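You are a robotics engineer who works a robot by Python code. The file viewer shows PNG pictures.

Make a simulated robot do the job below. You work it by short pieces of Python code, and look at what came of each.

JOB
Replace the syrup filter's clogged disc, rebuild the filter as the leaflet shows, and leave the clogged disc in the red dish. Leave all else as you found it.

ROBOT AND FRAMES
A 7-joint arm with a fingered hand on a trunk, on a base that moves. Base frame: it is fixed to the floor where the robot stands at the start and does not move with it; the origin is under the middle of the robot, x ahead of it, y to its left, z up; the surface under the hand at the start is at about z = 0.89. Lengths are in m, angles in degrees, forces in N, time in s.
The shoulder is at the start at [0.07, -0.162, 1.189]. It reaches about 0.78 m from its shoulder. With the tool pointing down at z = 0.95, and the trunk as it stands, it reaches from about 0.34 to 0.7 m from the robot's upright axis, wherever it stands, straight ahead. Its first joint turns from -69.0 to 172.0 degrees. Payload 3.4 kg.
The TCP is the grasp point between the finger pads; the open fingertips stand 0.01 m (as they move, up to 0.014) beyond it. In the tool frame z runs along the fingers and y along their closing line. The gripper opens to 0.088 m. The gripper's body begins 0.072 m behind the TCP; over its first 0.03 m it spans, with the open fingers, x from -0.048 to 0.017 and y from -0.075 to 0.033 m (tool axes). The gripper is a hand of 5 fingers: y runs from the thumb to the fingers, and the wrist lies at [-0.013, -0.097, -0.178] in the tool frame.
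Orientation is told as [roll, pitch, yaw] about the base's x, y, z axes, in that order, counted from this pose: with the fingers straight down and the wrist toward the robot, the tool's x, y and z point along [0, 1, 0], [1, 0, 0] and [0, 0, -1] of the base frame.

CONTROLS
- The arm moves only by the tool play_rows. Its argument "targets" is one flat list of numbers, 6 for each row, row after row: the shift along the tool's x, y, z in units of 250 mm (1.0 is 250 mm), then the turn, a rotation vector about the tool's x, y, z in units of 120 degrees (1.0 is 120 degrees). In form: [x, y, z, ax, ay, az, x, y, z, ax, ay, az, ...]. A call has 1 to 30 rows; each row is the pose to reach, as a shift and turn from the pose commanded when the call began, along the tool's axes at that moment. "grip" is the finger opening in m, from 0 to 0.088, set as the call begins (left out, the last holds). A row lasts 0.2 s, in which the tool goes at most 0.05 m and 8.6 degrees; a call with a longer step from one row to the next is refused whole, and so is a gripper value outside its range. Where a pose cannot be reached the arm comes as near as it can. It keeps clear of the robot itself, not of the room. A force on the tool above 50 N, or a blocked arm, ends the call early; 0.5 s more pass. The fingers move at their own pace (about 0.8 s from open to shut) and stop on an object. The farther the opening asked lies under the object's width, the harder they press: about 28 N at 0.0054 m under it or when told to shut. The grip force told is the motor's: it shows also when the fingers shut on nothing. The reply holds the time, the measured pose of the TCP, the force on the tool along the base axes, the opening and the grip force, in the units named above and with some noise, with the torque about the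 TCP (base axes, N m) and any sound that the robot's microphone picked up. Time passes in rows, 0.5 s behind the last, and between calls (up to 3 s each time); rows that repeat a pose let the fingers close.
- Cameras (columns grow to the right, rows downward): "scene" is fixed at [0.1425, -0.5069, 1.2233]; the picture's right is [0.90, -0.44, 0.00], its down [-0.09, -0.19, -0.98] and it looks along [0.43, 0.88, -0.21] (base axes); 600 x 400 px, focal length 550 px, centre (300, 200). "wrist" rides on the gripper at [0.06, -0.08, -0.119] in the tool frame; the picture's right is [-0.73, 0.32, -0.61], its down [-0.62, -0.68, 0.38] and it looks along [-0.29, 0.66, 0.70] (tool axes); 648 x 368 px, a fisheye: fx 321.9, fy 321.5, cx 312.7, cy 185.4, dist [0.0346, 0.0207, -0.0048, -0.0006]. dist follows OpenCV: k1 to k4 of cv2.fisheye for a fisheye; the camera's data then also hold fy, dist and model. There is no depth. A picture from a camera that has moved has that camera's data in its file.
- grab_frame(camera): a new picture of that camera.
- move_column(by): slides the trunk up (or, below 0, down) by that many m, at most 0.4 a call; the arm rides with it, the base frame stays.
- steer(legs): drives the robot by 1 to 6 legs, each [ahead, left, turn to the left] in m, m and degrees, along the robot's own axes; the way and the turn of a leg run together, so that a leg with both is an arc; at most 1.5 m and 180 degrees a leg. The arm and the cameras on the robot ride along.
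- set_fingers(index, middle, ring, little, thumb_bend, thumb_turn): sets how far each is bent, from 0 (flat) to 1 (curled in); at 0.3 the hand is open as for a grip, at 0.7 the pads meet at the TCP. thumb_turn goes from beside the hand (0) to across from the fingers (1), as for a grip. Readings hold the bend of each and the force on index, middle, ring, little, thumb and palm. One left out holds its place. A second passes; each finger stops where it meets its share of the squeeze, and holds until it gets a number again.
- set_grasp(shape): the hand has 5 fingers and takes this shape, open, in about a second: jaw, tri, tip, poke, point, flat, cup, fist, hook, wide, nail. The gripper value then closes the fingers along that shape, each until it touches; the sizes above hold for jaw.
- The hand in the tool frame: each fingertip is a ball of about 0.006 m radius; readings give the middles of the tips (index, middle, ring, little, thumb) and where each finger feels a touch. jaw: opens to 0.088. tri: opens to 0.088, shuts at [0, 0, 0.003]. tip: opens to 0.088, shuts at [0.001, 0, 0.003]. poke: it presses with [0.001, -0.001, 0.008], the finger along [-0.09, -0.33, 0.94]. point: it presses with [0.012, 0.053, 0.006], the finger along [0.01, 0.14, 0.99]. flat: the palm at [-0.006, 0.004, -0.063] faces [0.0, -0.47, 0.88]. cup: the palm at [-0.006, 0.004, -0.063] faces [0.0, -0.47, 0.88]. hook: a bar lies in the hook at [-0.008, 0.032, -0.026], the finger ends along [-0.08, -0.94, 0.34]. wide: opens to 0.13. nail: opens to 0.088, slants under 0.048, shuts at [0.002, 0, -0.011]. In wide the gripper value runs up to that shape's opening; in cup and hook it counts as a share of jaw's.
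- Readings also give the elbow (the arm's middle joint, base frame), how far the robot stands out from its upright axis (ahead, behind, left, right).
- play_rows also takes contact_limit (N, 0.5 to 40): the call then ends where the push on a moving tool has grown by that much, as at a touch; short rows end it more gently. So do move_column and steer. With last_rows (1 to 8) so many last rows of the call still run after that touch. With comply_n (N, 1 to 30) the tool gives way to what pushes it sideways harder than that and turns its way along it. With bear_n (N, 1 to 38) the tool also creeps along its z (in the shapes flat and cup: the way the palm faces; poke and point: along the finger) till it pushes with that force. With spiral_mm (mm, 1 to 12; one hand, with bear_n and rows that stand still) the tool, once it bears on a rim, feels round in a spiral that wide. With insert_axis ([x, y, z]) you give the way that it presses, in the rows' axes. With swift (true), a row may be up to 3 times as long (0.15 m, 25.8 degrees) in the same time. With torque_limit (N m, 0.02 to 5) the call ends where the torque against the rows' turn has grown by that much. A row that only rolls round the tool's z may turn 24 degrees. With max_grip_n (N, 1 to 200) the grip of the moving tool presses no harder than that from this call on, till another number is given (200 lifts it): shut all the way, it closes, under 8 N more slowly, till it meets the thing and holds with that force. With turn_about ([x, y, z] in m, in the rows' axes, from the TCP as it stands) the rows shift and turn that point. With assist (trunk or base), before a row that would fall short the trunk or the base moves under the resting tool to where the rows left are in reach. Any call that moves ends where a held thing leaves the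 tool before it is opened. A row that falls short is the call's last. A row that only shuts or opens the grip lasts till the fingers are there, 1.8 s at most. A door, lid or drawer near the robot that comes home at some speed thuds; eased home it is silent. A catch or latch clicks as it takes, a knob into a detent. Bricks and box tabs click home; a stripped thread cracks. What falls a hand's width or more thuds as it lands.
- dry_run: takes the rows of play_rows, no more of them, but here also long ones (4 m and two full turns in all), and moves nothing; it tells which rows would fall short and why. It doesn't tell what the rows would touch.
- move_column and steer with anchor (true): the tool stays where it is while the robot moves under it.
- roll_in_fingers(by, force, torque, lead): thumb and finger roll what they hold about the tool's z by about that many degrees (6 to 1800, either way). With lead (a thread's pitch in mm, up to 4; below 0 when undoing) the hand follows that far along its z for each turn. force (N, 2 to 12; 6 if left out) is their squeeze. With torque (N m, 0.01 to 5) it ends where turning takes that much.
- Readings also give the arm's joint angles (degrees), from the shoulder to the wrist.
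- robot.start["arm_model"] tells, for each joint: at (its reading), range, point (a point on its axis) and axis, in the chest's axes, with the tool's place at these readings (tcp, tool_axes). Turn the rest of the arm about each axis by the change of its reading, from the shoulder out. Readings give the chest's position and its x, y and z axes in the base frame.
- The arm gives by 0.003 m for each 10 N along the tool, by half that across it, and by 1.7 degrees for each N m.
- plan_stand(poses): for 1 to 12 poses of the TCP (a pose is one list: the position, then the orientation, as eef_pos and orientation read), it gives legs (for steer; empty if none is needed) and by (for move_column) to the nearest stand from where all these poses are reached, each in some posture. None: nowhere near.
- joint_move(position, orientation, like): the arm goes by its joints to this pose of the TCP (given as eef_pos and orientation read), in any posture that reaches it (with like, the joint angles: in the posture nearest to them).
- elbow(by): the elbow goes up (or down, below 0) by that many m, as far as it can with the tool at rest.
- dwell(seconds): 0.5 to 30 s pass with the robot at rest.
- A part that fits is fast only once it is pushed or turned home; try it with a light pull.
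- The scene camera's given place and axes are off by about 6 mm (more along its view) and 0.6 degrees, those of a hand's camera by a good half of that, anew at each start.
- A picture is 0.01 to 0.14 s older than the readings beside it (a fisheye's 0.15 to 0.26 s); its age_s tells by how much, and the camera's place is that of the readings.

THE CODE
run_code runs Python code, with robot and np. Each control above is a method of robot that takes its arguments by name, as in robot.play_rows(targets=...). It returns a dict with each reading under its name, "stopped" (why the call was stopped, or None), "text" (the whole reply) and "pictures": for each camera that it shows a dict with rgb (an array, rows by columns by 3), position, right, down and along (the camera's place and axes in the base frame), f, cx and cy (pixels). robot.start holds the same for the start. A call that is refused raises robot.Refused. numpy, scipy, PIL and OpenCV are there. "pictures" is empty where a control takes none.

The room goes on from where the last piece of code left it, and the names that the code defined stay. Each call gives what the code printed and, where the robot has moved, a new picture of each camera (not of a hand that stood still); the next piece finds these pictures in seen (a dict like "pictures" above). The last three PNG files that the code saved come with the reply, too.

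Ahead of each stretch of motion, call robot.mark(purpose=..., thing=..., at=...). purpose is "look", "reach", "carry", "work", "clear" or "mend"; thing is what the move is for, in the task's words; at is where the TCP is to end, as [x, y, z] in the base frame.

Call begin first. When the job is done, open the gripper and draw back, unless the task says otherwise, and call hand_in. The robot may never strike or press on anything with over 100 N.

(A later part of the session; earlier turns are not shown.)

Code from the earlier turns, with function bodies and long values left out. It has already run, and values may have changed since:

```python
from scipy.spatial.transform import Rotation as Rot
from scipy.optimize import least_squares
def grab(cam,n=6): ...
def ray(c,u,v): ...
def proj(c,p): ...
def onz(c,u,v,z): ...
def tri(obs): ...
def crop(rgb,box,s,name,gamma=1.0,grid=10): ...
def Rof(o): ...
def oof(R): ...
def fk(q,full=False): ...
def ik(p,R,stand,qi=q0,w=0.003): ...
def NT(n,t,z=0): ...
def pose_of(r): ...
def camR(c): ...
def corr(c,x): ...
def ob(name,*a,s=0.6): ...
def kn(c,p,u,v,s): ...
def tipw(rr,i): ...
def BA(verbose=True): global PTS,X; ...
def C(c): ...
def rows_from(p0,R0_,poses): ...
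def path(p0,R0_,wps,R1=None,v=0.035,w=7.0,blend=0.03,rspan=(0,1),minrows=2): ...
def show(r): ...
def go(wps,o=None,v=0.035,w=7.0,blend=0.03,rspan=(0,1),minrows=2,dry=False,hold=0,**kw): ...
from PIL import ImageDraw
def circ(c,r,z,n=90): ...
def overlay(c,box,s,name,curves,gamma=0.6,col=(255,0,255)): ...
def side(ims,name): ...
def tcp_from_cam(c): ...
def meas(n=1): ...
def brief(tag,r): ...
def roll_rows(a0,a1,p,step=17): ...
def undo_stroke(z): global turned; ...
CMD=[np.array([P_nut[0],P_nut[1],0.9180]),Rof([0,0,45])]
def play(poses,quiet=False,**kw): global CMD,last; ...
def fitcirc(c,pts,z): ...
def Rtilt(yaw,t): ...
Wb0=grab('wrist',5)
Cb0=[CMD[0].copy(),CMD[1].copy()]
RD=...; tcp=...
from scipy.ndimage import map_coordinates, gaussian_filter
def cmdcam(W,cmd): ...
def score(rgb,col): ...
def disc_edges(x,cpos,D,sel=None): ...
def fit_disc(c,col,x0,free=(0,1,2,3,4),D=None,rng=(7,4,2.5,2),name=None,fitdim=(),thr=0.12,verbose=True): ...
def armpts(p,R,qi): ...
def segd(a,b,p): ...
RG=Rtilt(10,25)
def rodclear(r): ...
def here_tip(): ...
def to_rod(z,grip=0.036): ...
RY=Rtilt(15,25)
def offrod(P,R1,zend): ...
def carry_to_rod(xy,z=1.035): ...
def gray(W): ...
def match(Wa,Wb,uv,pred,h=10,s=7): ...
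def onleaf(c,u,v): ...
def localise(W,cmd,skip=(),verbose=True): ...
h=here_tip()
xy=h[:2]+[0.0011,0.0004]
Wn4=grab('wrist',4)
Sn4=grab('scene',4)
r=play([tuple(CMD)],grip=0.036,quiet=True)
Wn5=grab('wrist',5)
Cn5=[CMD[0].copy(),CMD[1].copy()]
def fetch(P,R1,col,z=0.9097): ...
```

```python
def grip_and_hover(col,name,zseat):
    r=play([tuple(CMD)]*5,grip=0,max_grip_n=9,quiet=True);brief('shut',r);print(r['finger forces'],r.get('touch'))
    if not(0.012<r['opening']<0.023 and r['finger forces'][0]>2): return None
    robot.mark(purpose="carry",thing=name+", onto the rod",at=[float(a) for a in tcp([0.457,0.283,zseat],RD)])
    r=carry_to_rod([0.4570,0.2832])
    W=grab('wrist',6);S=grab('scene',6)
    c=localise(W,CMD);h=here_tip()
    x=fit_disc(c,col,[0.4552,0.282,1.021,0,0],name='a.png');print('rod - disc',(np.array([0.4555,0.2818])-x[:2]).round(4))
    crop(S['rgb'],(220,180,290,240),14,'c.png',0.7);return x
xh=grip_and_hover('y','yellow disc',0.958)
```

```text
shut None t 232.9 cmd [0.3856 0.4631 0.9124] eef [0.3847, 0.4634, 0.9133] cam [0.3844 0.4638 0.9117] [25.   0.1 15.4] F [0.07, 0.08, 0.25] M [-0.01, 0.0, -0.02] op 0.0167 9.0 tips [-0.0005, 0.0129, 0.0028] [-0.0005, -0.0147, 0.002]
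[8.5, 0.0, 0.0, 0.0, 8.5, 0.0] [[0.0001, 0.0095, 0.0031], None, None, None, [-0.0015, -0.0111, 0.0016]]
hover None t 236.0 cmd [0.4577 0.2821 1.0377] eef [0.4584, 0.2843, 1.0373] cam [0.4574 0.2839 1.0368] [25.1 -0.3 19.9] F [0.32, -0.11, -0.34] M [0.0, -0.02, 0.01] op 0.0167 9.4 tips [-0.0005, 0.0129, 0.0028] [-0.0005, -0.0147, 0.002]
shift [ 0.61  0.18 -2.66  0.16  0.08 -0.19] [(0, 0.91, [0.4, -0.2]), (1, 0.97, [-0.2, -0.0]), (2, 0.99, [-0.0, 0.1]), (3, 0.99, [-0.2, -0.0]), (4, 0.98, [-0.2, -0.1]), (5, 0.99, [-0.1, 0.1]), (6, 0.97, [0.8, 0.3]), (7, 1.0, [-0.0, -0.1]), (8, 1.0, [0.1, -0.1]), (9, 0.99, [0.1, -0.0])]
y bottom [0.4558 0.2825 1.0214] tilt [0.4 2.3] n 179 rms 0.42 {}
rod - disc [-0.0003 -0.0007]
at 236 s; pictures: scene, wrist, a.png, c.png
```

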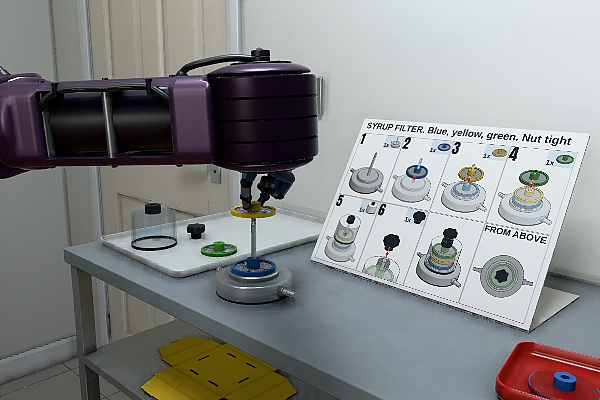

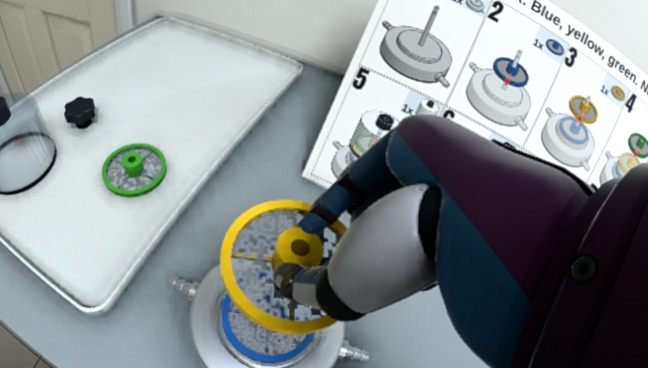

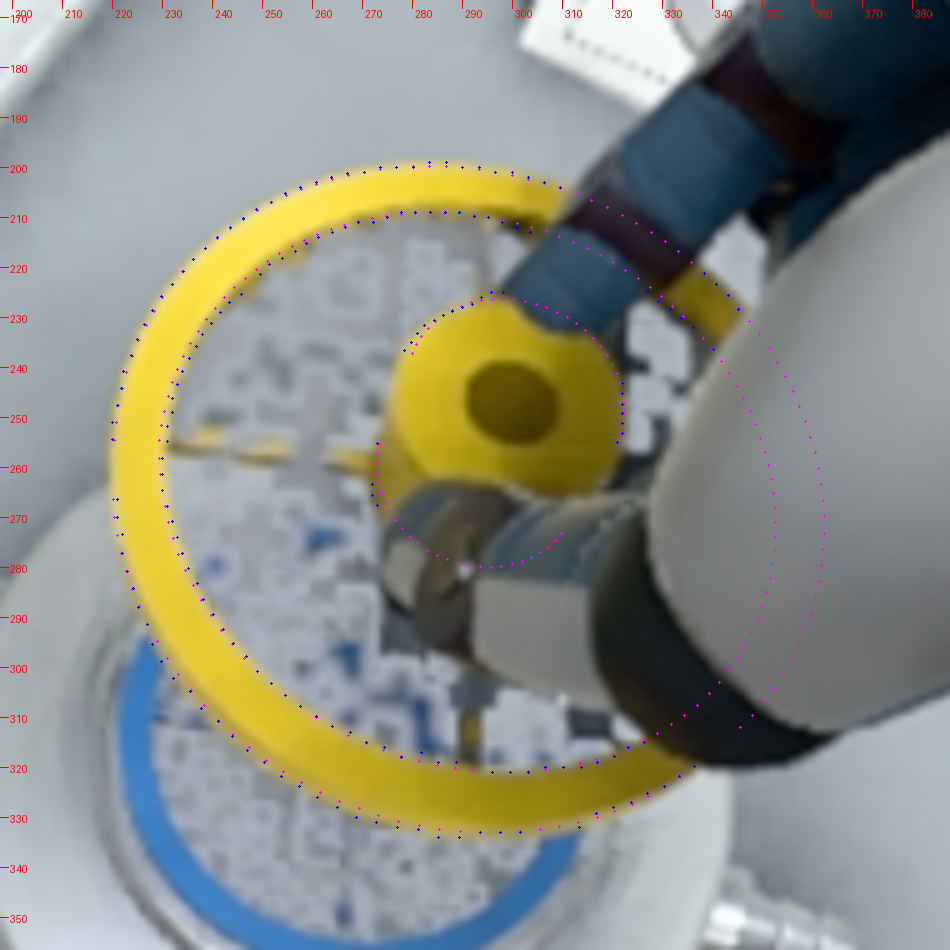

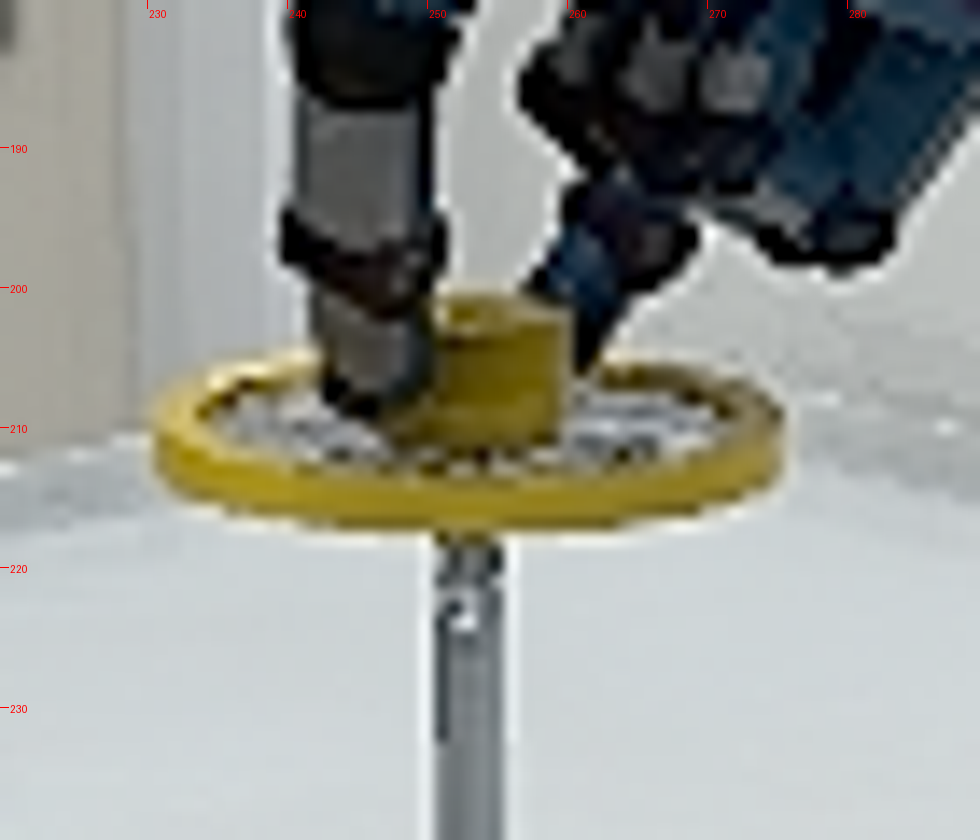

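```python
def insert(dxy,zend):
    h=here_tip();xy=h[:2]+dxy
    r=go([tcp([*xy,1.032],RD),tcp([*xy,1.0],RD),tcp([xy[0]-0.0003,xy[1]+0.0002,zend],RD)],v=0.007,blend=0.001,contact_limit=2.8)
    print(here_tip());return r
r=insert(np.array([-0.0002,-0.0005]),0.952)
S=grab('scene',4);crop(S['rgb'],(215,215,295,295),10,'c.png',0.7)
```

```text
time: 240.2 | eef_pos: [0.4575, 0.2819, 0.9616] | orientation: [25.2, -0.2, 20.1] | ft_force: [1.6, 0.4, 0.5] | moment: [-0.01, 0.05, 0.02] | opening: 0.0144 | grasp_force: 9.0 | bend: [0.63, 1.0, 1.0, 1.0, 0.62, 1.0] | finger forces: [8.5, 0.1, 0.1, 0.0, 7.7, 0.0] | fingertips: [[-0.001, 0.0131, 0.0042], [-0.0072, -0.0027, -0.0489], [-0.0206, -0.0034, -0.0551], [-0.0301, -0.0053, -0.0589], [-0.0005, -0.0147, 0.002]] | touch: [[0.0001, 0.0087, 0.0036], -, -, -, [-0.0001, -0.0109, 0.0018]] | joint angles: [85.7, 66.1, -98.6, 122.9, -128.7, 45.1, -96.6] | joints allow a turn about the tool's z of: [140.0, -20.0] | stopped in row 16: the force on the tool changed by as much as was asked; the commanded pose now lies on the row's line, as far along as the tool got
[0.4565441  0.2828706  0.95905554]
at 240 s; pictures: scene, wrist, c.png
```

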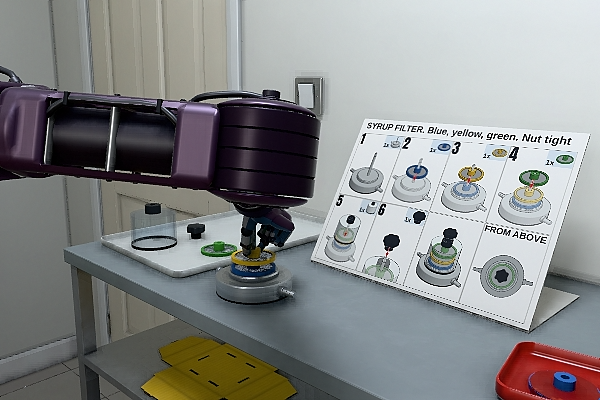

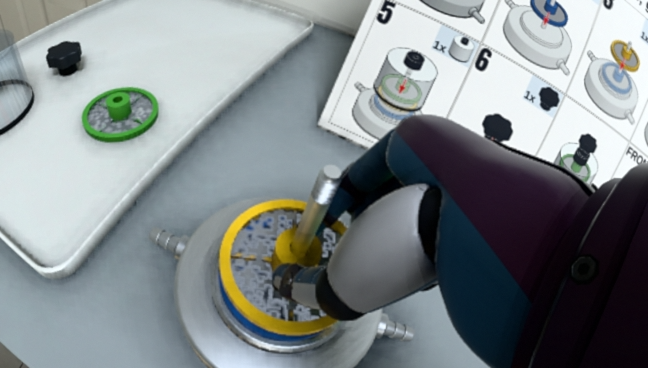

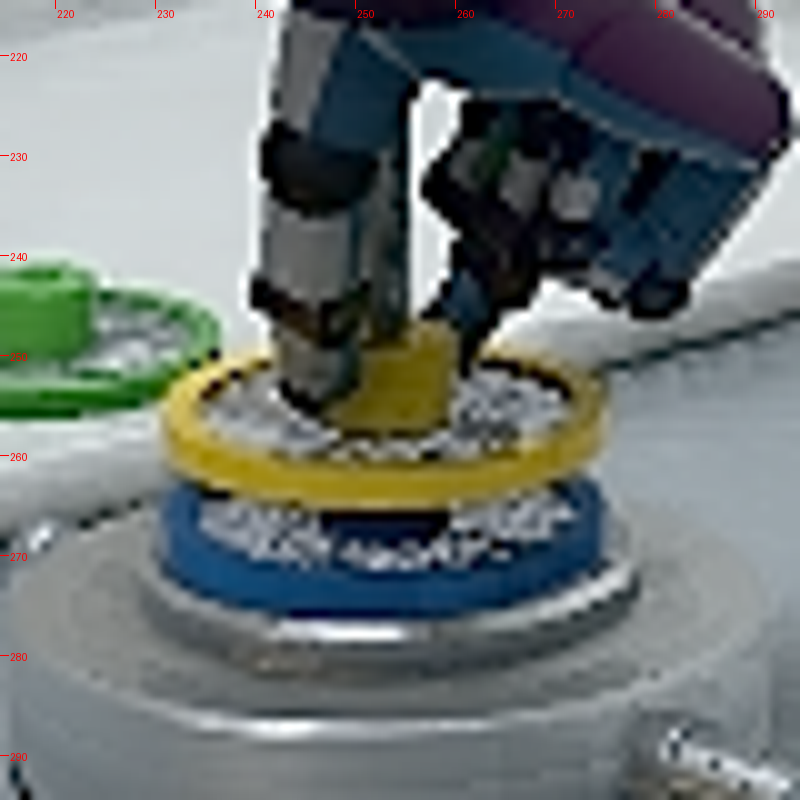

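```python
robot.mark(purpose="clear",thing="yellow disc",at=[float(a) for a in CMD[0]])
r=play([tuple(CMD)],grip=0.036,quiet=True);brief('open',r)
robot.mark(purpose="reach",thing="green disc",at=[float(a) for a in tcp([0.4656,0.4946,0.9095],RG)])
x,e=fetch([0.4656,0.4946],RG,'g')
```

```text
open None t 241.5 cmd [0.4573 0.2818 0.9618] eef [0.4561, 0.2823, 0.9621] cam [0.456  0.2826 0.9608] [25.2 -0.1 20. ] F [0.28, 0.15, 0.39] M [-0.02, -0.02, 0.01] op 0.0367 0.1 tips [-0.0004, 0.0242, 0.0028] [0.0003, -0.0252, 0.0022]
at disc None t 246.3 cmd [0.4661 0.4934 0.9124] eef [0.4661, 0.4939, 0.9115] cam [0.4668 0.4937 0.9111] [25.2 -0.  10. ] F [-0.02, -0.06, 0.01] M [0.03, -0.01, -0.02] op 0.0367 0.1 tips [-0.0004, 0.0242, 0.0028] [0.0003, -0.0252, 0.0022]
[0.0, 0.1, 0.0, 0.1, 0.1, 0.0] (np.float64(0.095), [0.3828, 0.1351, 1.1256])
g bottom [0.4641 0.4947 0.8983] tilt [ 0.  -0.2] n 161 rms 0.38 {}
offset [-0.00080259  0.00018377] 0.01139126773857535
at 246 s; pictures: scene, wrist, a.png
```

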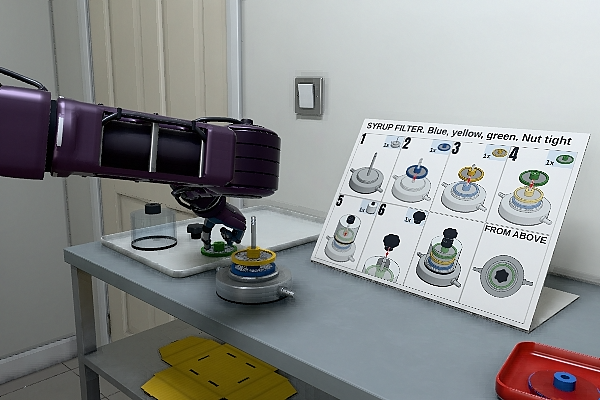

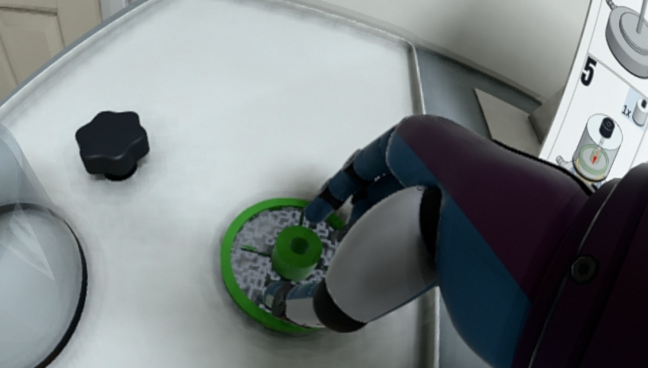

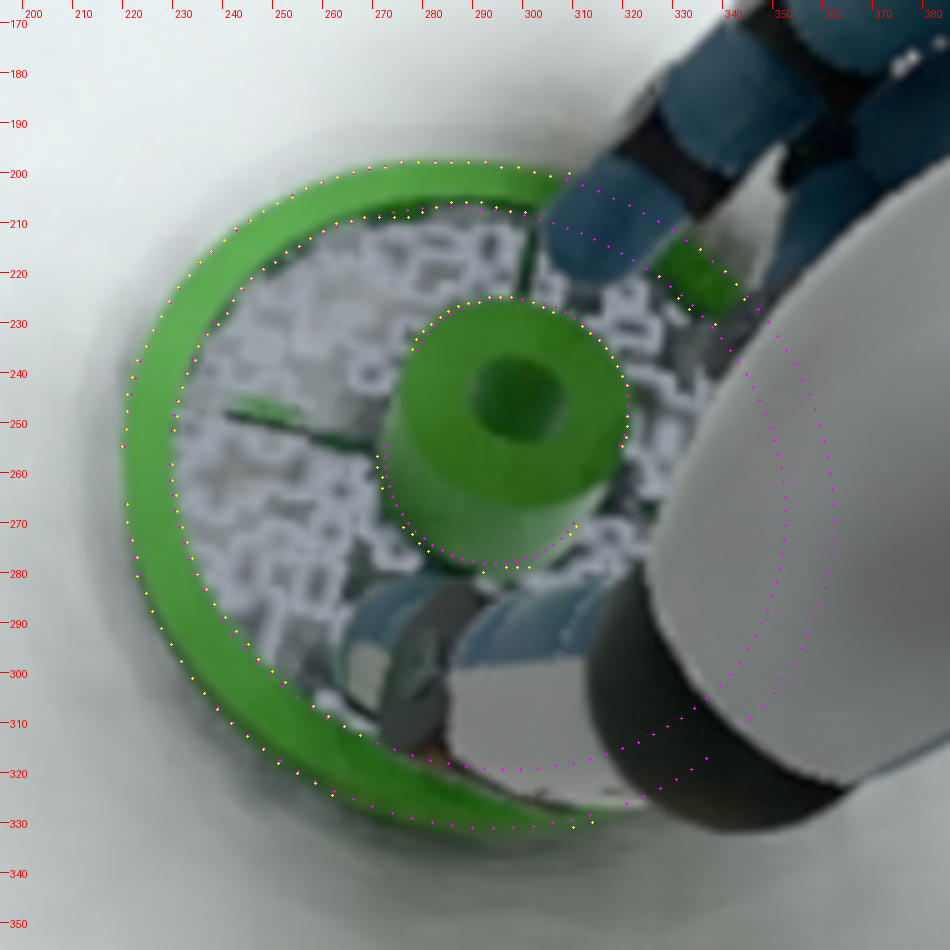

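```python
xh=grip_and_hover('g','green disc',0.976)
```

```text
shut None t 248.4 cmd [0.4661 0.4934 0.9124] eef [0.4659, 0.494, 0.9115] cam [0.4667 0.4938 0.9111] [25.2 -0.  10. ] F [0.06, -0.35, 0.21] M [-0.04, 0.01, -0.02] op 0.0169 8.7 tips [-0.0002, 0.0128, 0.0026] [0.0001, -0.0152, 0.0026]
[8.2, 0.0, 0.0, 0.0, 8.3, 0.0] [[0.0, 0.01, 0.0027], None, None, None, [-0.0003, -0.0105, 0.0023]]
hover None t 251.7 cmd [0.4577 0.2821 1.0377] eef [0.4562, 0.2826, 1.0375] cam [0.4568 0.2833 1.0373] [24.9 -0.2 19.9] F [0.05, 0.22, -0.33] M [0.0, -0.04, -0.01] op 0.0169 9.3 tips [-0.0002, 0.0128, 0.0026] [0.0001, -0.0152, 0.0026]
shift [-0.53 -0.62 -3.18 -0.02  0.03 -0.21] [(0, 0.97, [-0.1, 0.0]), (1, 0.97, [-0.0, -0.1]), (2, 0.99, [-0.1, 0.2]), (3, 0.99, [0.0, -0.1]), (4, 0.97, [-0.2, -0.2]), (5, 1.0, [-0.0, 0.0]), (6, 0.96, [0.9, 0.3]), (7, 0.99, [0.0, -0.0]), (8, 1.0, [0.1, -0.1]), (9, 0.99, [0.0, 0.2])]
g bottom [0.4549 0.283  1.0198] tilt [-0.4  1.5] n 182 rms 0.39 {}
rod - disc [ 0.0006 -0.0012]
at 252 s; pictures: scene, wrist, a.png, c.png
```

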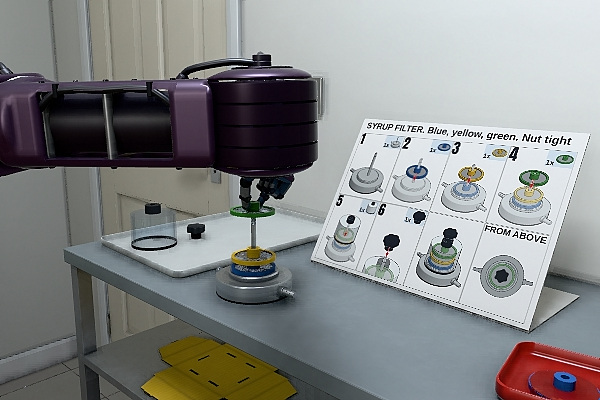

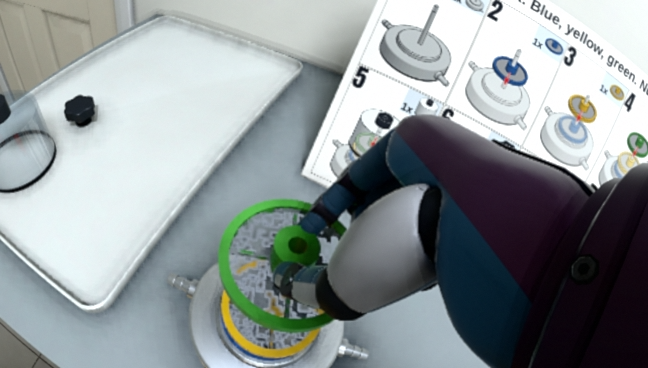

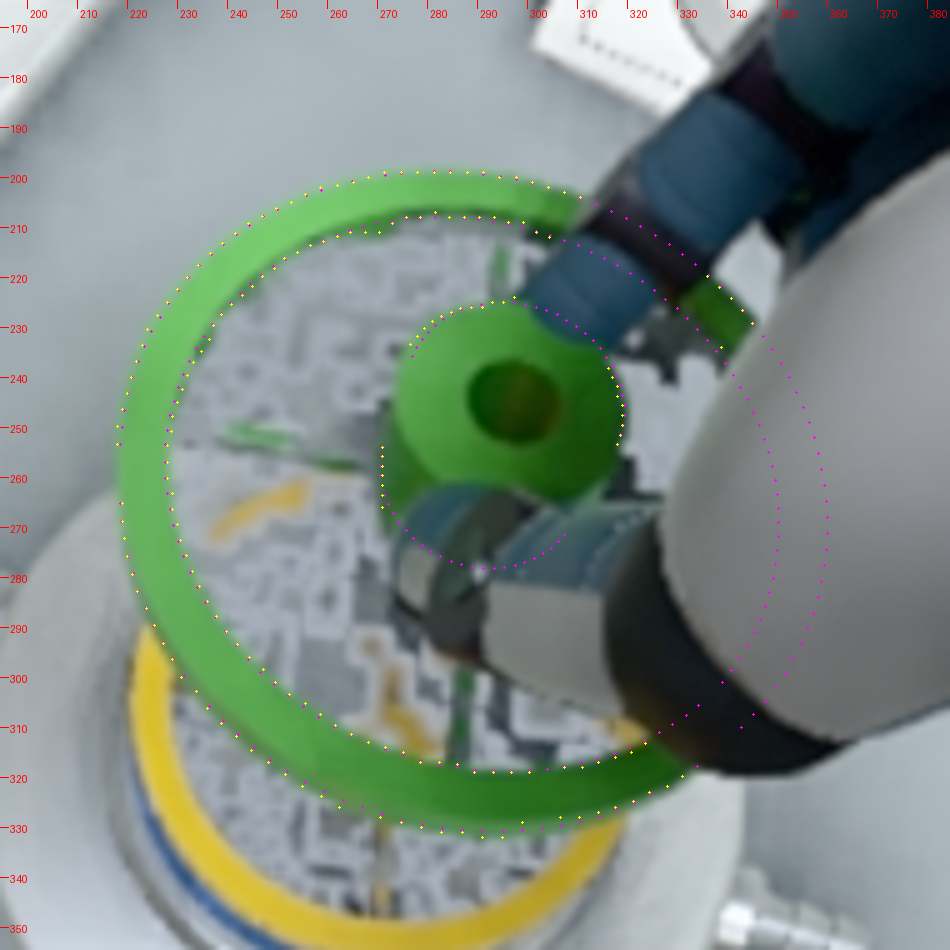

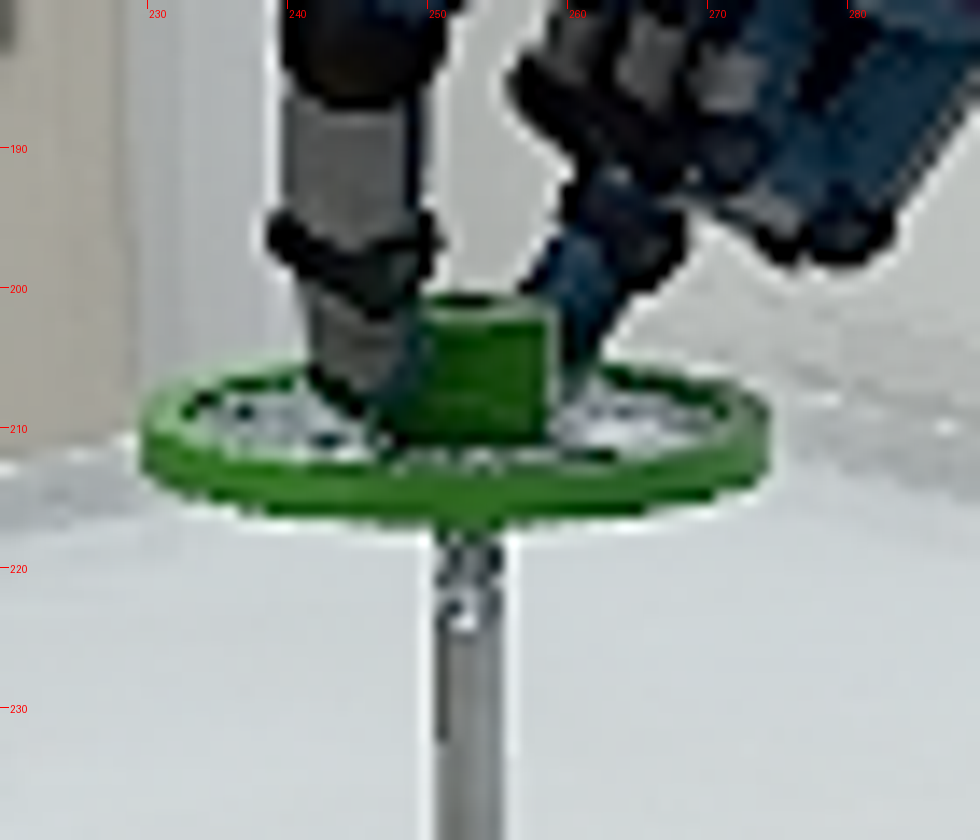

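```python
r=insert(np.array([0.0007,-0.0011]),0.970)
S=grab('scene',4);crop(S['rgb'],(215,205,295,295),10,'c.png',0.7)
```

```text
time: 255.1 | eef_pos: [0.4576, 0.2815, 0.9794] | orientation: [24.8, -0.1, 19.9] | ft_force: [0.6, -0.3, -0.3] | moment: [-0.01, -0.02, -0.02] | opening: 0.0169 | grasp_force: 9.2 | bend: [0.63, 1.0, 1.0, 1.0, 0.62, 1.0] | finger forces: [8.4, 0.1, 0.1, 0.0, 8.3, 0.1] | fingertips: [[0.0016, 0.0131, 0.0032], [-0.0068, -0.0017, -0.0496], [-0.0203, -0.0028, -0.0551], [-0.0311, -0.0052, -0.0586], [0.0007, -0.0145, 0.0012]] | touch: [[0.0023, 0.0099, 0.0033], -, -, -, [0.0004, -0.0098, 0.0024]] | joint angles: [85.4, 66.6, -95.0, 123.6, -125.3, 47.8, -98.9] | joints allow a turn about the tool's z of: [140.0, -20.0] | stopped in row 12: the force on the tool changed by as much as was asked; the commanded pose now lies on the row's line, as far along as the tool got
[0.45746278 0.28225814 0.97627828]
at 255 s; pictures: scene, wrist, c.png
```

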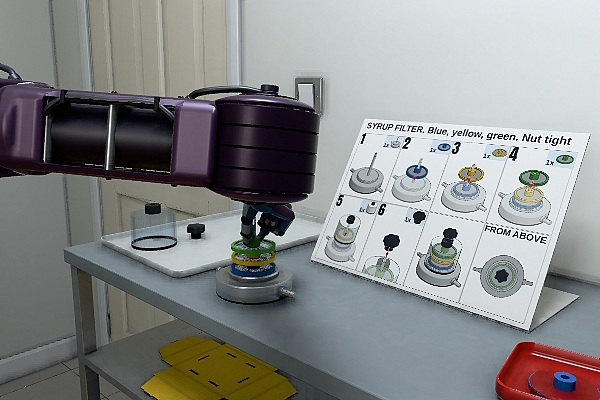

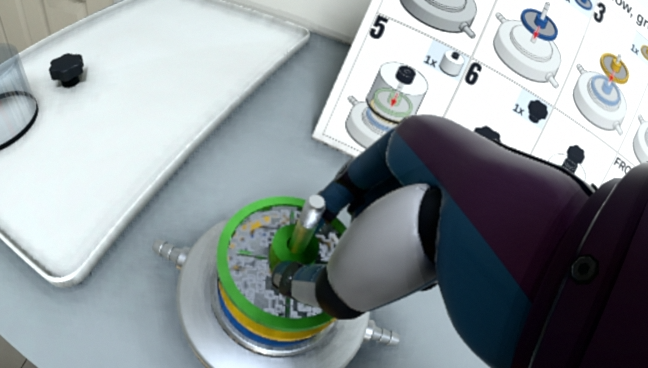

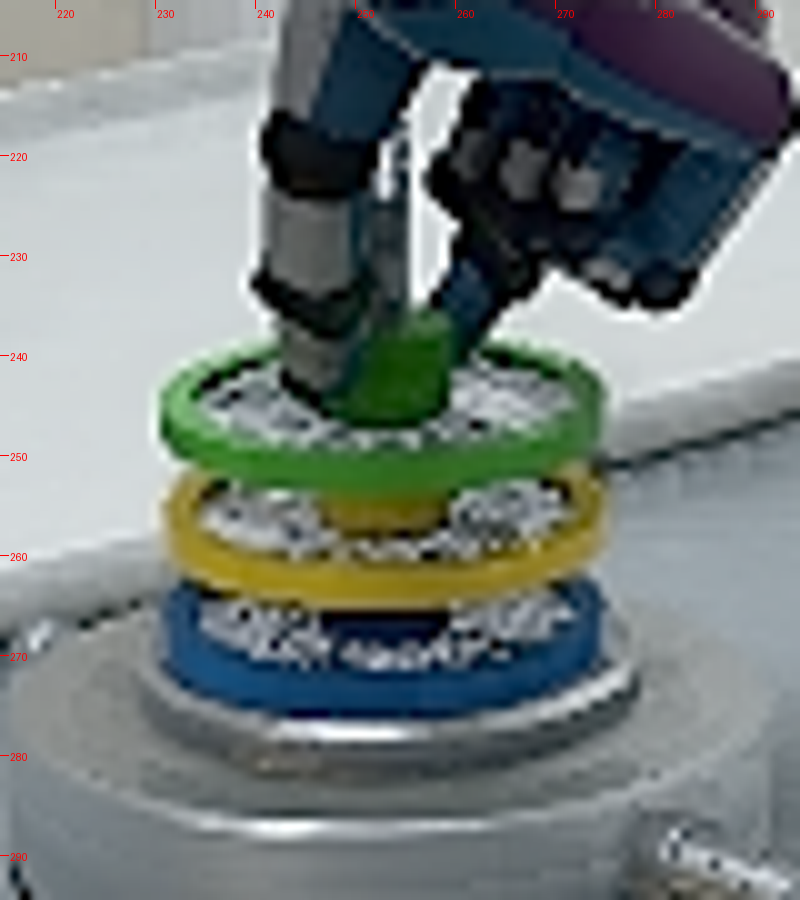

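```python
robot.mark(purpose="clear",thing="green disc",at=[float(a) for a in CMD[0]])
r=play([tuple(CMD)],grip=0.042,quiet=True);brief('open',r)
robot.mark(purpose="reach",thing="filter's bowl",at=[0.360,0.601,0.9765])
h=here_tip();RU=Rof([0,0,40])
wp=[tcp([h[0],h[1],1.062],RD),[0.42,0.41,1.068],[0.360,0.601,1.06],[0.360,0.601,1.0]]
ps=path(*CMD,wp,RU,v=0.035,blend=[0.028,0.05,0.04],rspan=(0.2,0.85))
r=play(ps+[ps[-1]]*2,quiet=True);brief('over bowl',r)
Wb5=grab('wrist',6);Cb5=[CMD[0].copy(),CMD[1].copy()]
side([crop(W['rgb'],(230,190,350,310),6,None,0.4) for W in (Wb0,Wb5)],'a.png')
crop(Wb5['rgb'],(130,160,360,368),4,'b.png',0.8)
```

```text
open None t 256.6 cmd [0.4582 0.2812 0.979 ] eef [0.4558, 0.2812, 0.9777] cam [0.4571 0.2819 0.9778] [24.9 -0.2 20. ] F [-0.01, -0.1, -0.09] M [0.03, -0.01, -0.02] op 0.0422 0.0 tips [0.0017, 0.0257, 0.0039] [-0.0005, -0.028, 0.0021]
over bowl None t 260.6 cmd [0.36  0.601 1.   ] eef [0.3578, 0.6021, 0.9977] cam [0.359  0.6028 0.9975] [ 0.  -0.2 40.2] F [0.46, -0.23, 0.24] M [-0.02, 0.02, -0.01] op 0.0422 0.0 tips [0.0017, 0.0257, 0.0039] [-0.0005, -0.028, 0.0021]
at 261 s; pictures: scene, wrist, a.png, b.png
```

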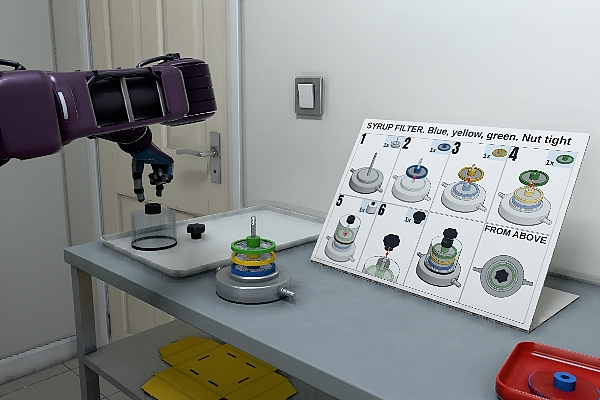

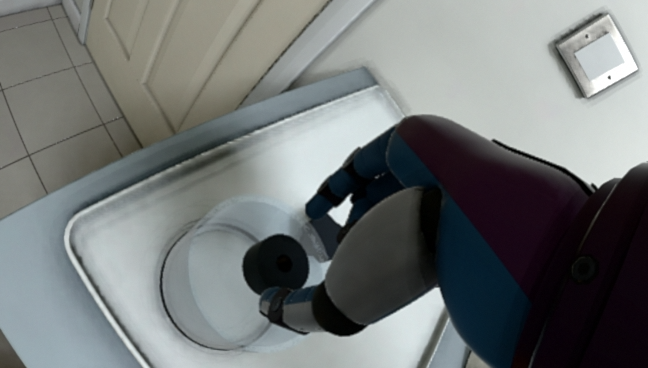

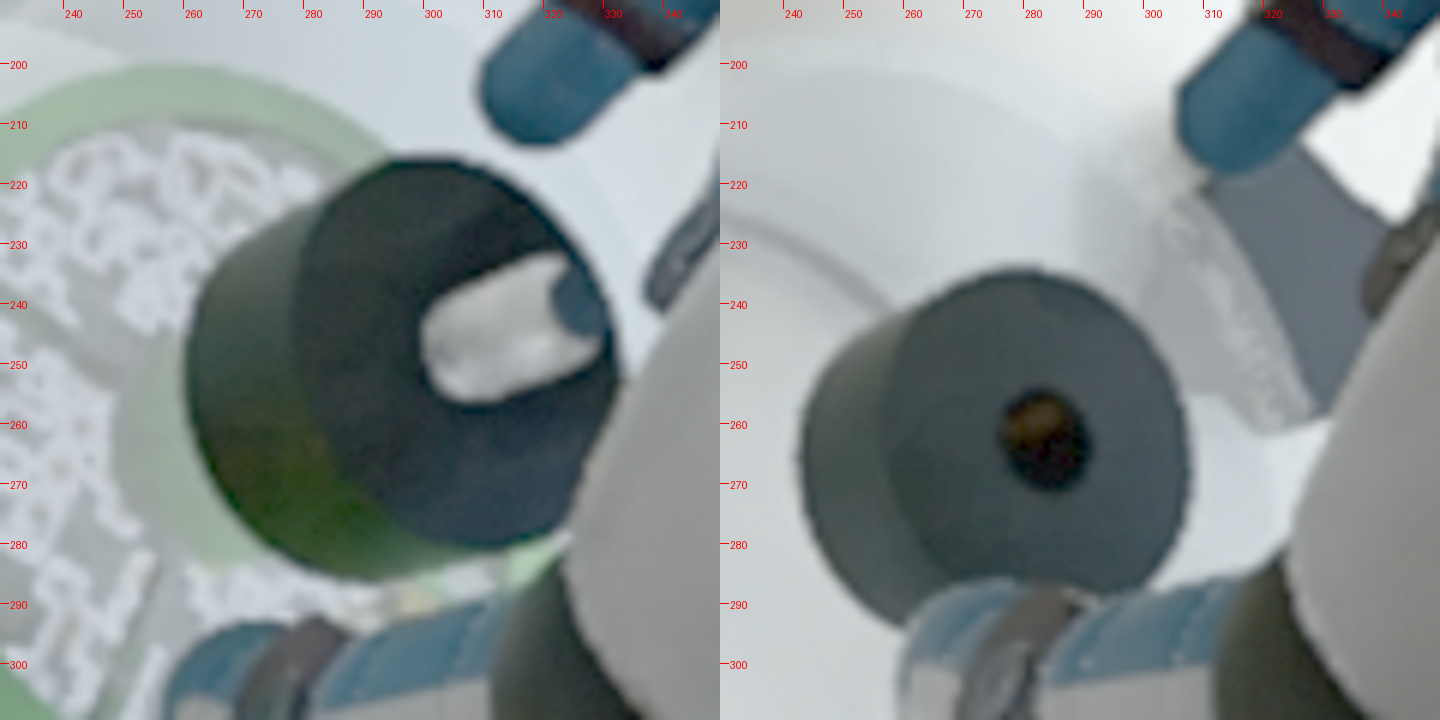

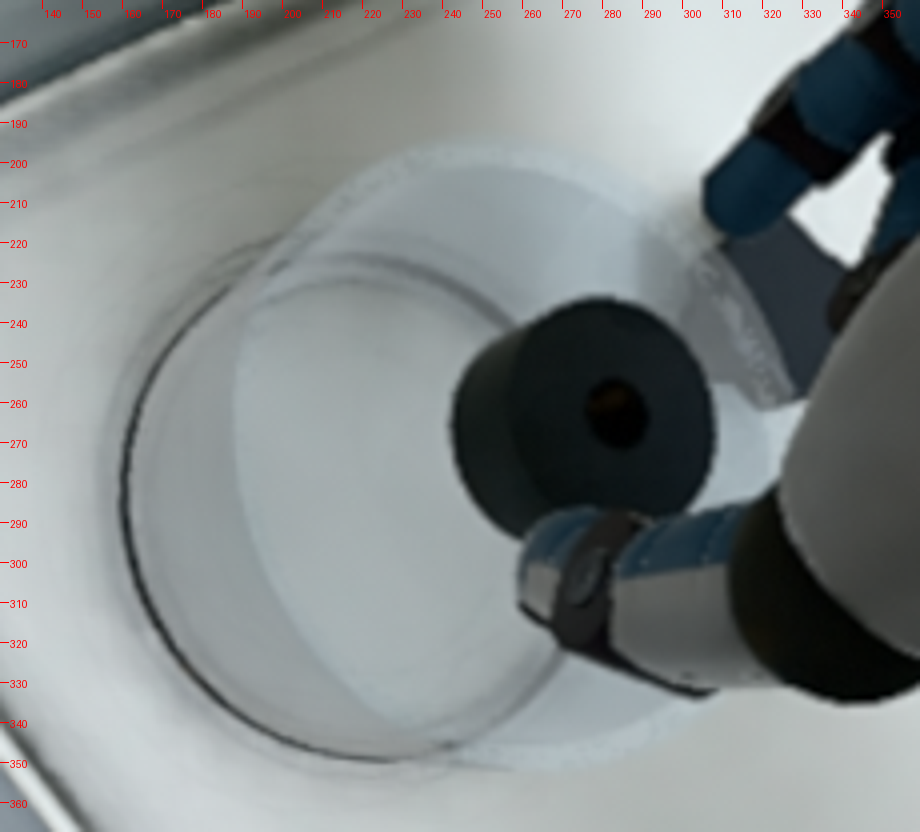

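```python
def fit_knob(c,x0,free=(0,1,2),Rk=0.0155,hk=0.017,ring=None,name=None,fitdim=False,verbose=True,hole=None):
    """x: top centre xyz, tilt; dark silhouette of a cylinder; ring=(R,depth) adds the dark bottom ring"""
    x=np.array(x0,float);L=gaussian_filter(np.asarray(c['rgb']).mean(2),0.5);cp=np.array(c['position']);dim=np.array([Rk,hk])
    a=np.arange(90)*2*np.pi/90;N=np.c_[np.cos(a),np.sin(a),0*a]
    dd=cp-x[:3];dd[2]=0;f=N@dd/np.linalg.norm(dd)-Rk/np.linalg.norm(dd);far=f<-0.03;near=f>0.03
    def pts(x,dim):
        R=Rot.from_rotvec([x[3],x[4],0]).as_matrix()
        P=[N[far]*dim[0],N[near]*dim[0]-[0,0,dim[1]]];NN=[N[far],N[near]]
        if ring: P.append(N*ring[0]-[0,0,ring[1]]);NN.append(N)
        return np.vstack(P)@R.T+x[:3],np.vstack(NN)@R.T
    nk=far.sum()+near.sum()
    for Rg in (7,4,2.5,2):
        P,Nw=pts(x,dim);uv=proj(c,P);T=np.cross(Nw,[0,0,1.]);tv=proj(c,P+T*1e-4)-uv;nv=np.c_[tv[:,1],-tv[:,0]];nv/=np.linalg.norm(nv,axis=1)[:,None]
        nv*=np.sign((nv*(proj(c,P+Nw*1e-4)-uv)).sum(1))[:,None];ts=np.arange(-Rg,Rg+.01,.1)
        def samp(t):
            q=uv[:,None,:]+nv[:,None,:]*np.asarray(t)[...,None];return map_coordinates(L,[q[...,1],q[...,0]],order=1,mode='nearest')
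        g=samp(ts[None]+1)-samp(ts[None]-1)
        g[nk:]=(np.minimum(samp(ts[None]+3),samp(ts[None]-3))-samp(ts[None]))[nk:]*2
        i=g.argmax(1);tb=ts[i];ok=(g.max(1)>22)&(i>0)&(i<len(ts)-1)&(uv[:,1]<364)
        ok[:nk]&=(samp(tb[:,None]-2.5)[:nk,0]<50)&(samp(tb[:,None]+2.5)[:nk,0]>75)
        E=uv+nv*tb[:,None]
        def un(z):
            y=x.copy();y[list(free)]=z[:len(free)];return y,(z[len(free):] if fitdim else dim)
        def res(z):
            y,d2=un(z);r=((proj(c,pts(y,d2)[0])-E)*nv).sum(1)[ok]
            return r
        z0=np.r_[x[list(free)],dim if fitdim else []]
        s=least_squares(res,z0,loss='cauchy',f_scale=.6,x_scale=np.r_[np.array([1e-3,1e-3,1e-3,.02,.02])[list(free)],[1e-3]*(2*fitdim)]);x,dim=un(s.x)
    if verbose: print('knob top',x[:3].round(4),'tilt',np.degrees(x[3:]).round(1),'n',ok[:nk].sum(),ok[nk:].sum(),'res',np.median(np.abs(s.fun)).round(2),dim.round(4))
    if name:
        box=(130,160,370,368);im=crop(c['rgb'],box,4,None,0.6);d=ImageDraw.Draw(im)
        for u,v in (proj(c,pts(x,dim)[0])-box[:2]+.5)*4: d.ellipse([u-1,v-1,u+1,v+1],fill=(255,0,255))
        for u,v in (E[ok]-box[:2]+.5)*4: d.ellipse([u-1,v-1,u+1,v+1],fill=(255,255,0))
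        im.save(name)
    return x
xk0=fit_knob(cmdcam(Wb0,Cb0),[0.456,0.283,1.002,0,0],free=(0,1),fitdim=True)
xk0=fit_knob(cmdcam(Wb0,Cb0),[0.456,0.283,1.002,0,0],name='b.png');print('in hand at removal',Cb0[1].T@(xk0[:3]-Cb0[0]))
x=fit_knob(cmdcam(Wb5,Cb5),[0.358,0.6,0.9825,0,0],free=(0,1),fitdim=True)
xk5=fit_knob(cmdcam(Wb5,Cb5),[0.358,0.6,0.9825,0,0],ring=(0.0445,0.085),name='a.png')
xk5b=fit_knob(cmdcam(Wb5,Cb5),xk5)
fit_knob(cmdcam(Wb5,Cb5),xk5,ring=(0.0445,0.085),free=(0,1,2,3,4))
print(onz(cmdcam(Wb5,Cb5),283.7,262.8,0.9825))
```

```text
knob top [0.4561 0.2829 1.002 ] tilt [0. 0.] n 77 0 res 0.1 [0.0157 0.0166]
knob top [0.4557 0.283  1.0027] tilt [0. 0.] n 76 0 res 0.18 [0.0155 0.017 ]
in hand at removal [-0.00061907 -0.00096453 -0.00419834]
knob top [0.3596 0.597  0.9825] tilt [0. 0.] n 74 0 res 0.11 [0.0153 0.0167]
knob top [0.3607 0.597  0.981 ] tilt [0. 0.] n 74 38 res 0.2 [0.0155 0.017 ]
knob top [0.3608 0.597  0.9809] tilt [0. 0.] n 74 0 res 0.1 [0.0155 0.017 ]
knob top [0.3605 0.5971 0.9812] tilt [-0.9 -0.4] n 74 40 res 0.19 [0.0155 0.017 ]
[0.35941733 0.59716382 0.9825    ]
at 261 s; pictures: b.png, a.png
```

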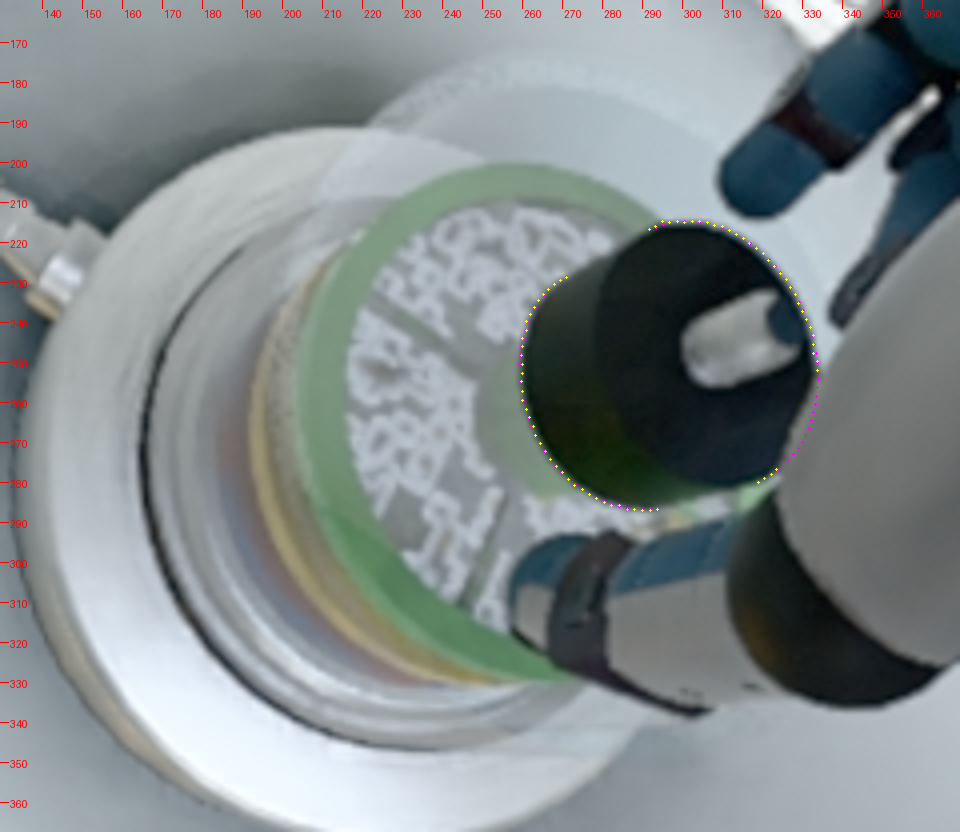

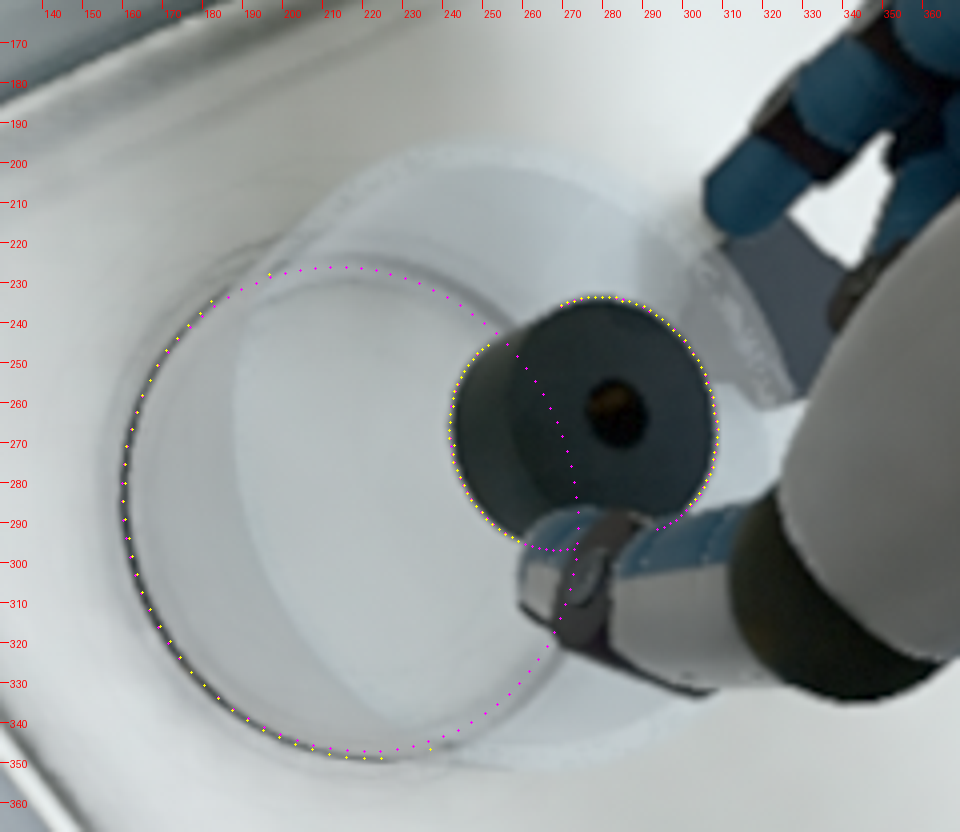

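```python
r=go([[0.3612,0.5975,0.990],[0.3612,0.5975,0.9765]],v=0.01,blend=0.005,hold=2,quiet=True);brief('down',r)
W=grab('wrist',5);x=fit_knob(cmdcam(W,CMD),xk5);ih=CMD[1].T@(x[:3]-CMD[0]);print(ih)
e=CMD[1]@np.array([ih[0],ih[1]+0.0007,0])
if np.linalg.norm(e)<0.003:
    r=play([(CMD[0]+e,CMD[1])]*6,grip=0,max_grip_n=12)
    Wb6=grab('wrist',5);Cb6=[CMD[0].copy(),CMD[1].copy()]
    x=fit_knob(cmdcam(Wb6,Cb6),x,ring=(0.0447,0.085),free=(0,1,2,3,4),name='a.png');print(CMD[1].T@(x[:3]-CMD[0]))
```

```text
down None t 261.8 cmd [0.3612 0.5975 0.9765] eef [0.3593, 0.5988, 0.976] cam [0.3606 0.598  0.9749] [ 0.1 -0.2 40.3] F [0.36, 0.35, 0.3] M [0.0, -0.02, -0.02] op 0.0422 0.0 tips [0.0017, 0.0257, 0.0039] [-0.0005, -0.028, 0.0021]
knob top [0.3602 0.597  0.9808] tilt [0. 0.] n 67 0 res 0.11 [0.0155 0.017 ]
[ 0.00028861 -0.00104981 -0.00431257]
time: 264.0 | eef_pos: [0.3593, 0.5988, 0.9759] | orientation: [0.0, -0.2, 40.3] | ft_force: [0.2, -0.6, 0.7] | mean force: [0.1, -0.3, 0.2] | moment: [-0.01, 0.01, 0.02] | opening: 0.0244 | grasp_force: 11.7 | bend: [0.59, 1.0, 1.0, 1.0, 0.58, 1.0] | finger forces: [10.7, 0.0, 0.0, 0.0, 10.7, 0.0] | fingertips: [[0.0003, 0.0185, 0.0027], [-0.0066, -0.0018, -0.0483], [-0.0214, -0.0056, -0.054], [-0.0312, -0.0057, -0.0588], [0.0008, -0.0204, 0.0031]] | touch: [[-0.0008, 0.0145, 0.0035], -, -, -, [0.002, -0.0169, 0.0035]] | joint angles: [91.6, -2.9, -98.6, 83.3, -124.1, 70.1, -102.5] | joints allow a turn about the tool's z of: [40.0, -40.0]
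knob top [0.358  0.5963 0.9813] tilt [ 0.9 -0.8] n 52 44 res 0.31 [0.0155 0.017 ]
[ 0.00079068 -0.00287717 -0.00484785]
at 264 s; pictures: scene, wrist, a.png
```

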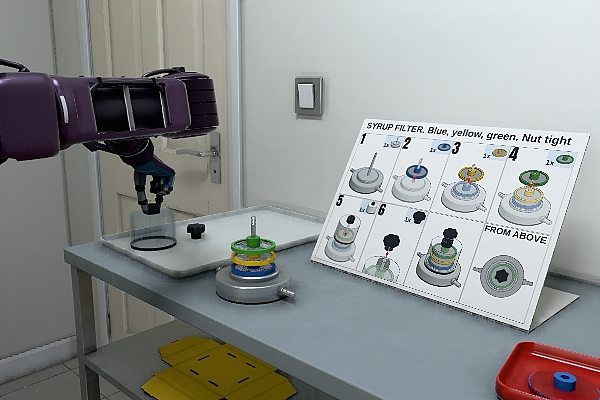

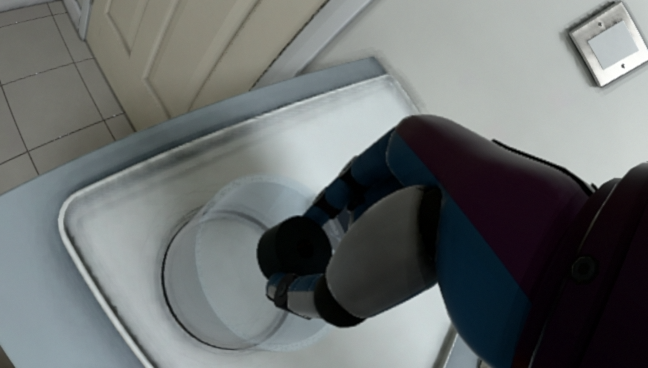

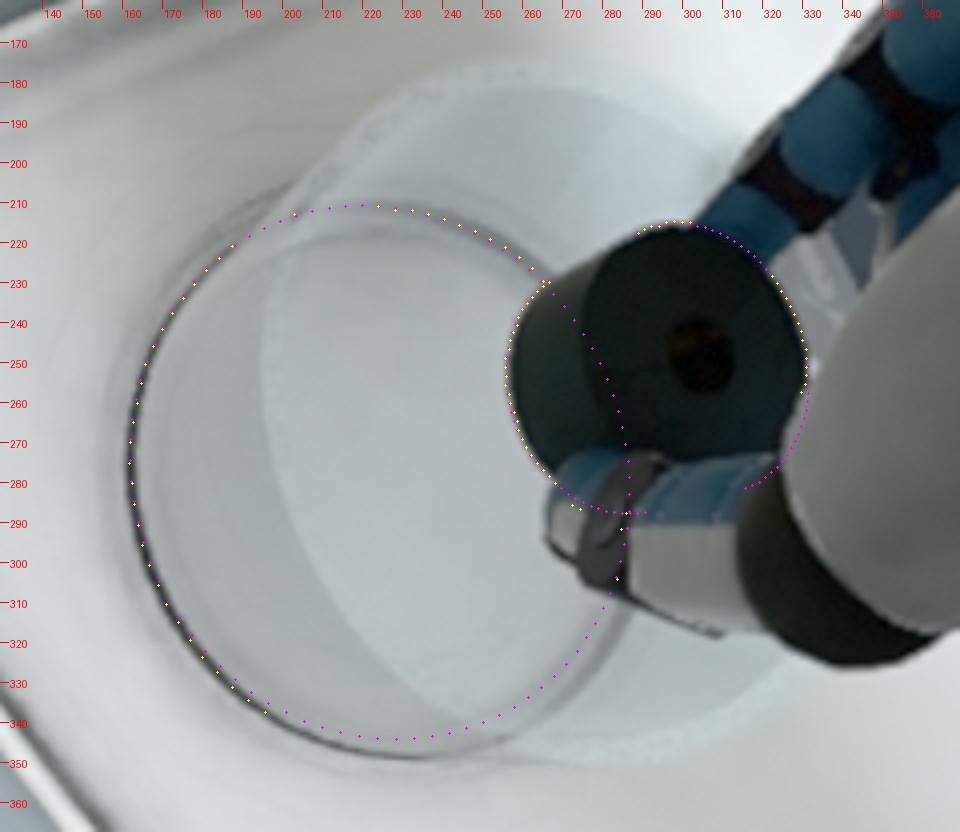

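```python
RB20=Rof([0,0,20]);xy=np.array([0.4580,0.2831])
robot.mark(purpose="carry",thing="filter's bowl, over the discs",at=[xy[0],xy[1],0.999])
h=CMD[0].copy()
wp=[[h[0],h[1],1.06],[h[0]*.45+xy[0]*.55,h[1]*.45+xy[1]*.55,1.135],[xy[0],xy[1],1.135],[xy[0],xy[1],1.112]]
ps=path(*CMD,wp,RB20,v=0.03,blend=[0.05,0.05,0.02],rspan=(0.2,0.8))
r=play(ps+[ps[-1]]*2,quiet=True);brief('over rod',r)
Wb7=grab('wrist',6);Cb7=[CMD[0].copy(),CMD[1].copy()];Sb7=grab('scene',6)
x7=fit_knob(cmdcam(Wb7,Cb7),[0.4557,0.283,1.1165,0,0],name='a.png');print(CMD[1].T@(x7[:3]-CMD[0]))
crop(Sb7['rgb'],(205,130,305,290),6,'c.png',0.8)
```

```text
over rod None t 268.4 cmd [0.458  0.2831 1.112 ] eef [0.4557, 0.283, 1.1118] cam [0.4561 0.2816 1.1109] [-0.1 -0.1 20.4] F [-0.14, 0.02, -1.12] M [-0.02, -0.01, 0.03] op 0.0248 11.9 tips [0.0003, 0.0167, 0.0028] [0.0003, -0.0197, 0.0019]
knob top [0.4563 0.2823 1.1161] tilt [0. 0.] n 49 0 res 0.2 [0.0155 0.017 ]
[-0.00012329 -0.00189641 -0.00413968]
at 268 s; pictures: scene, wrist, a.png, c.png
```

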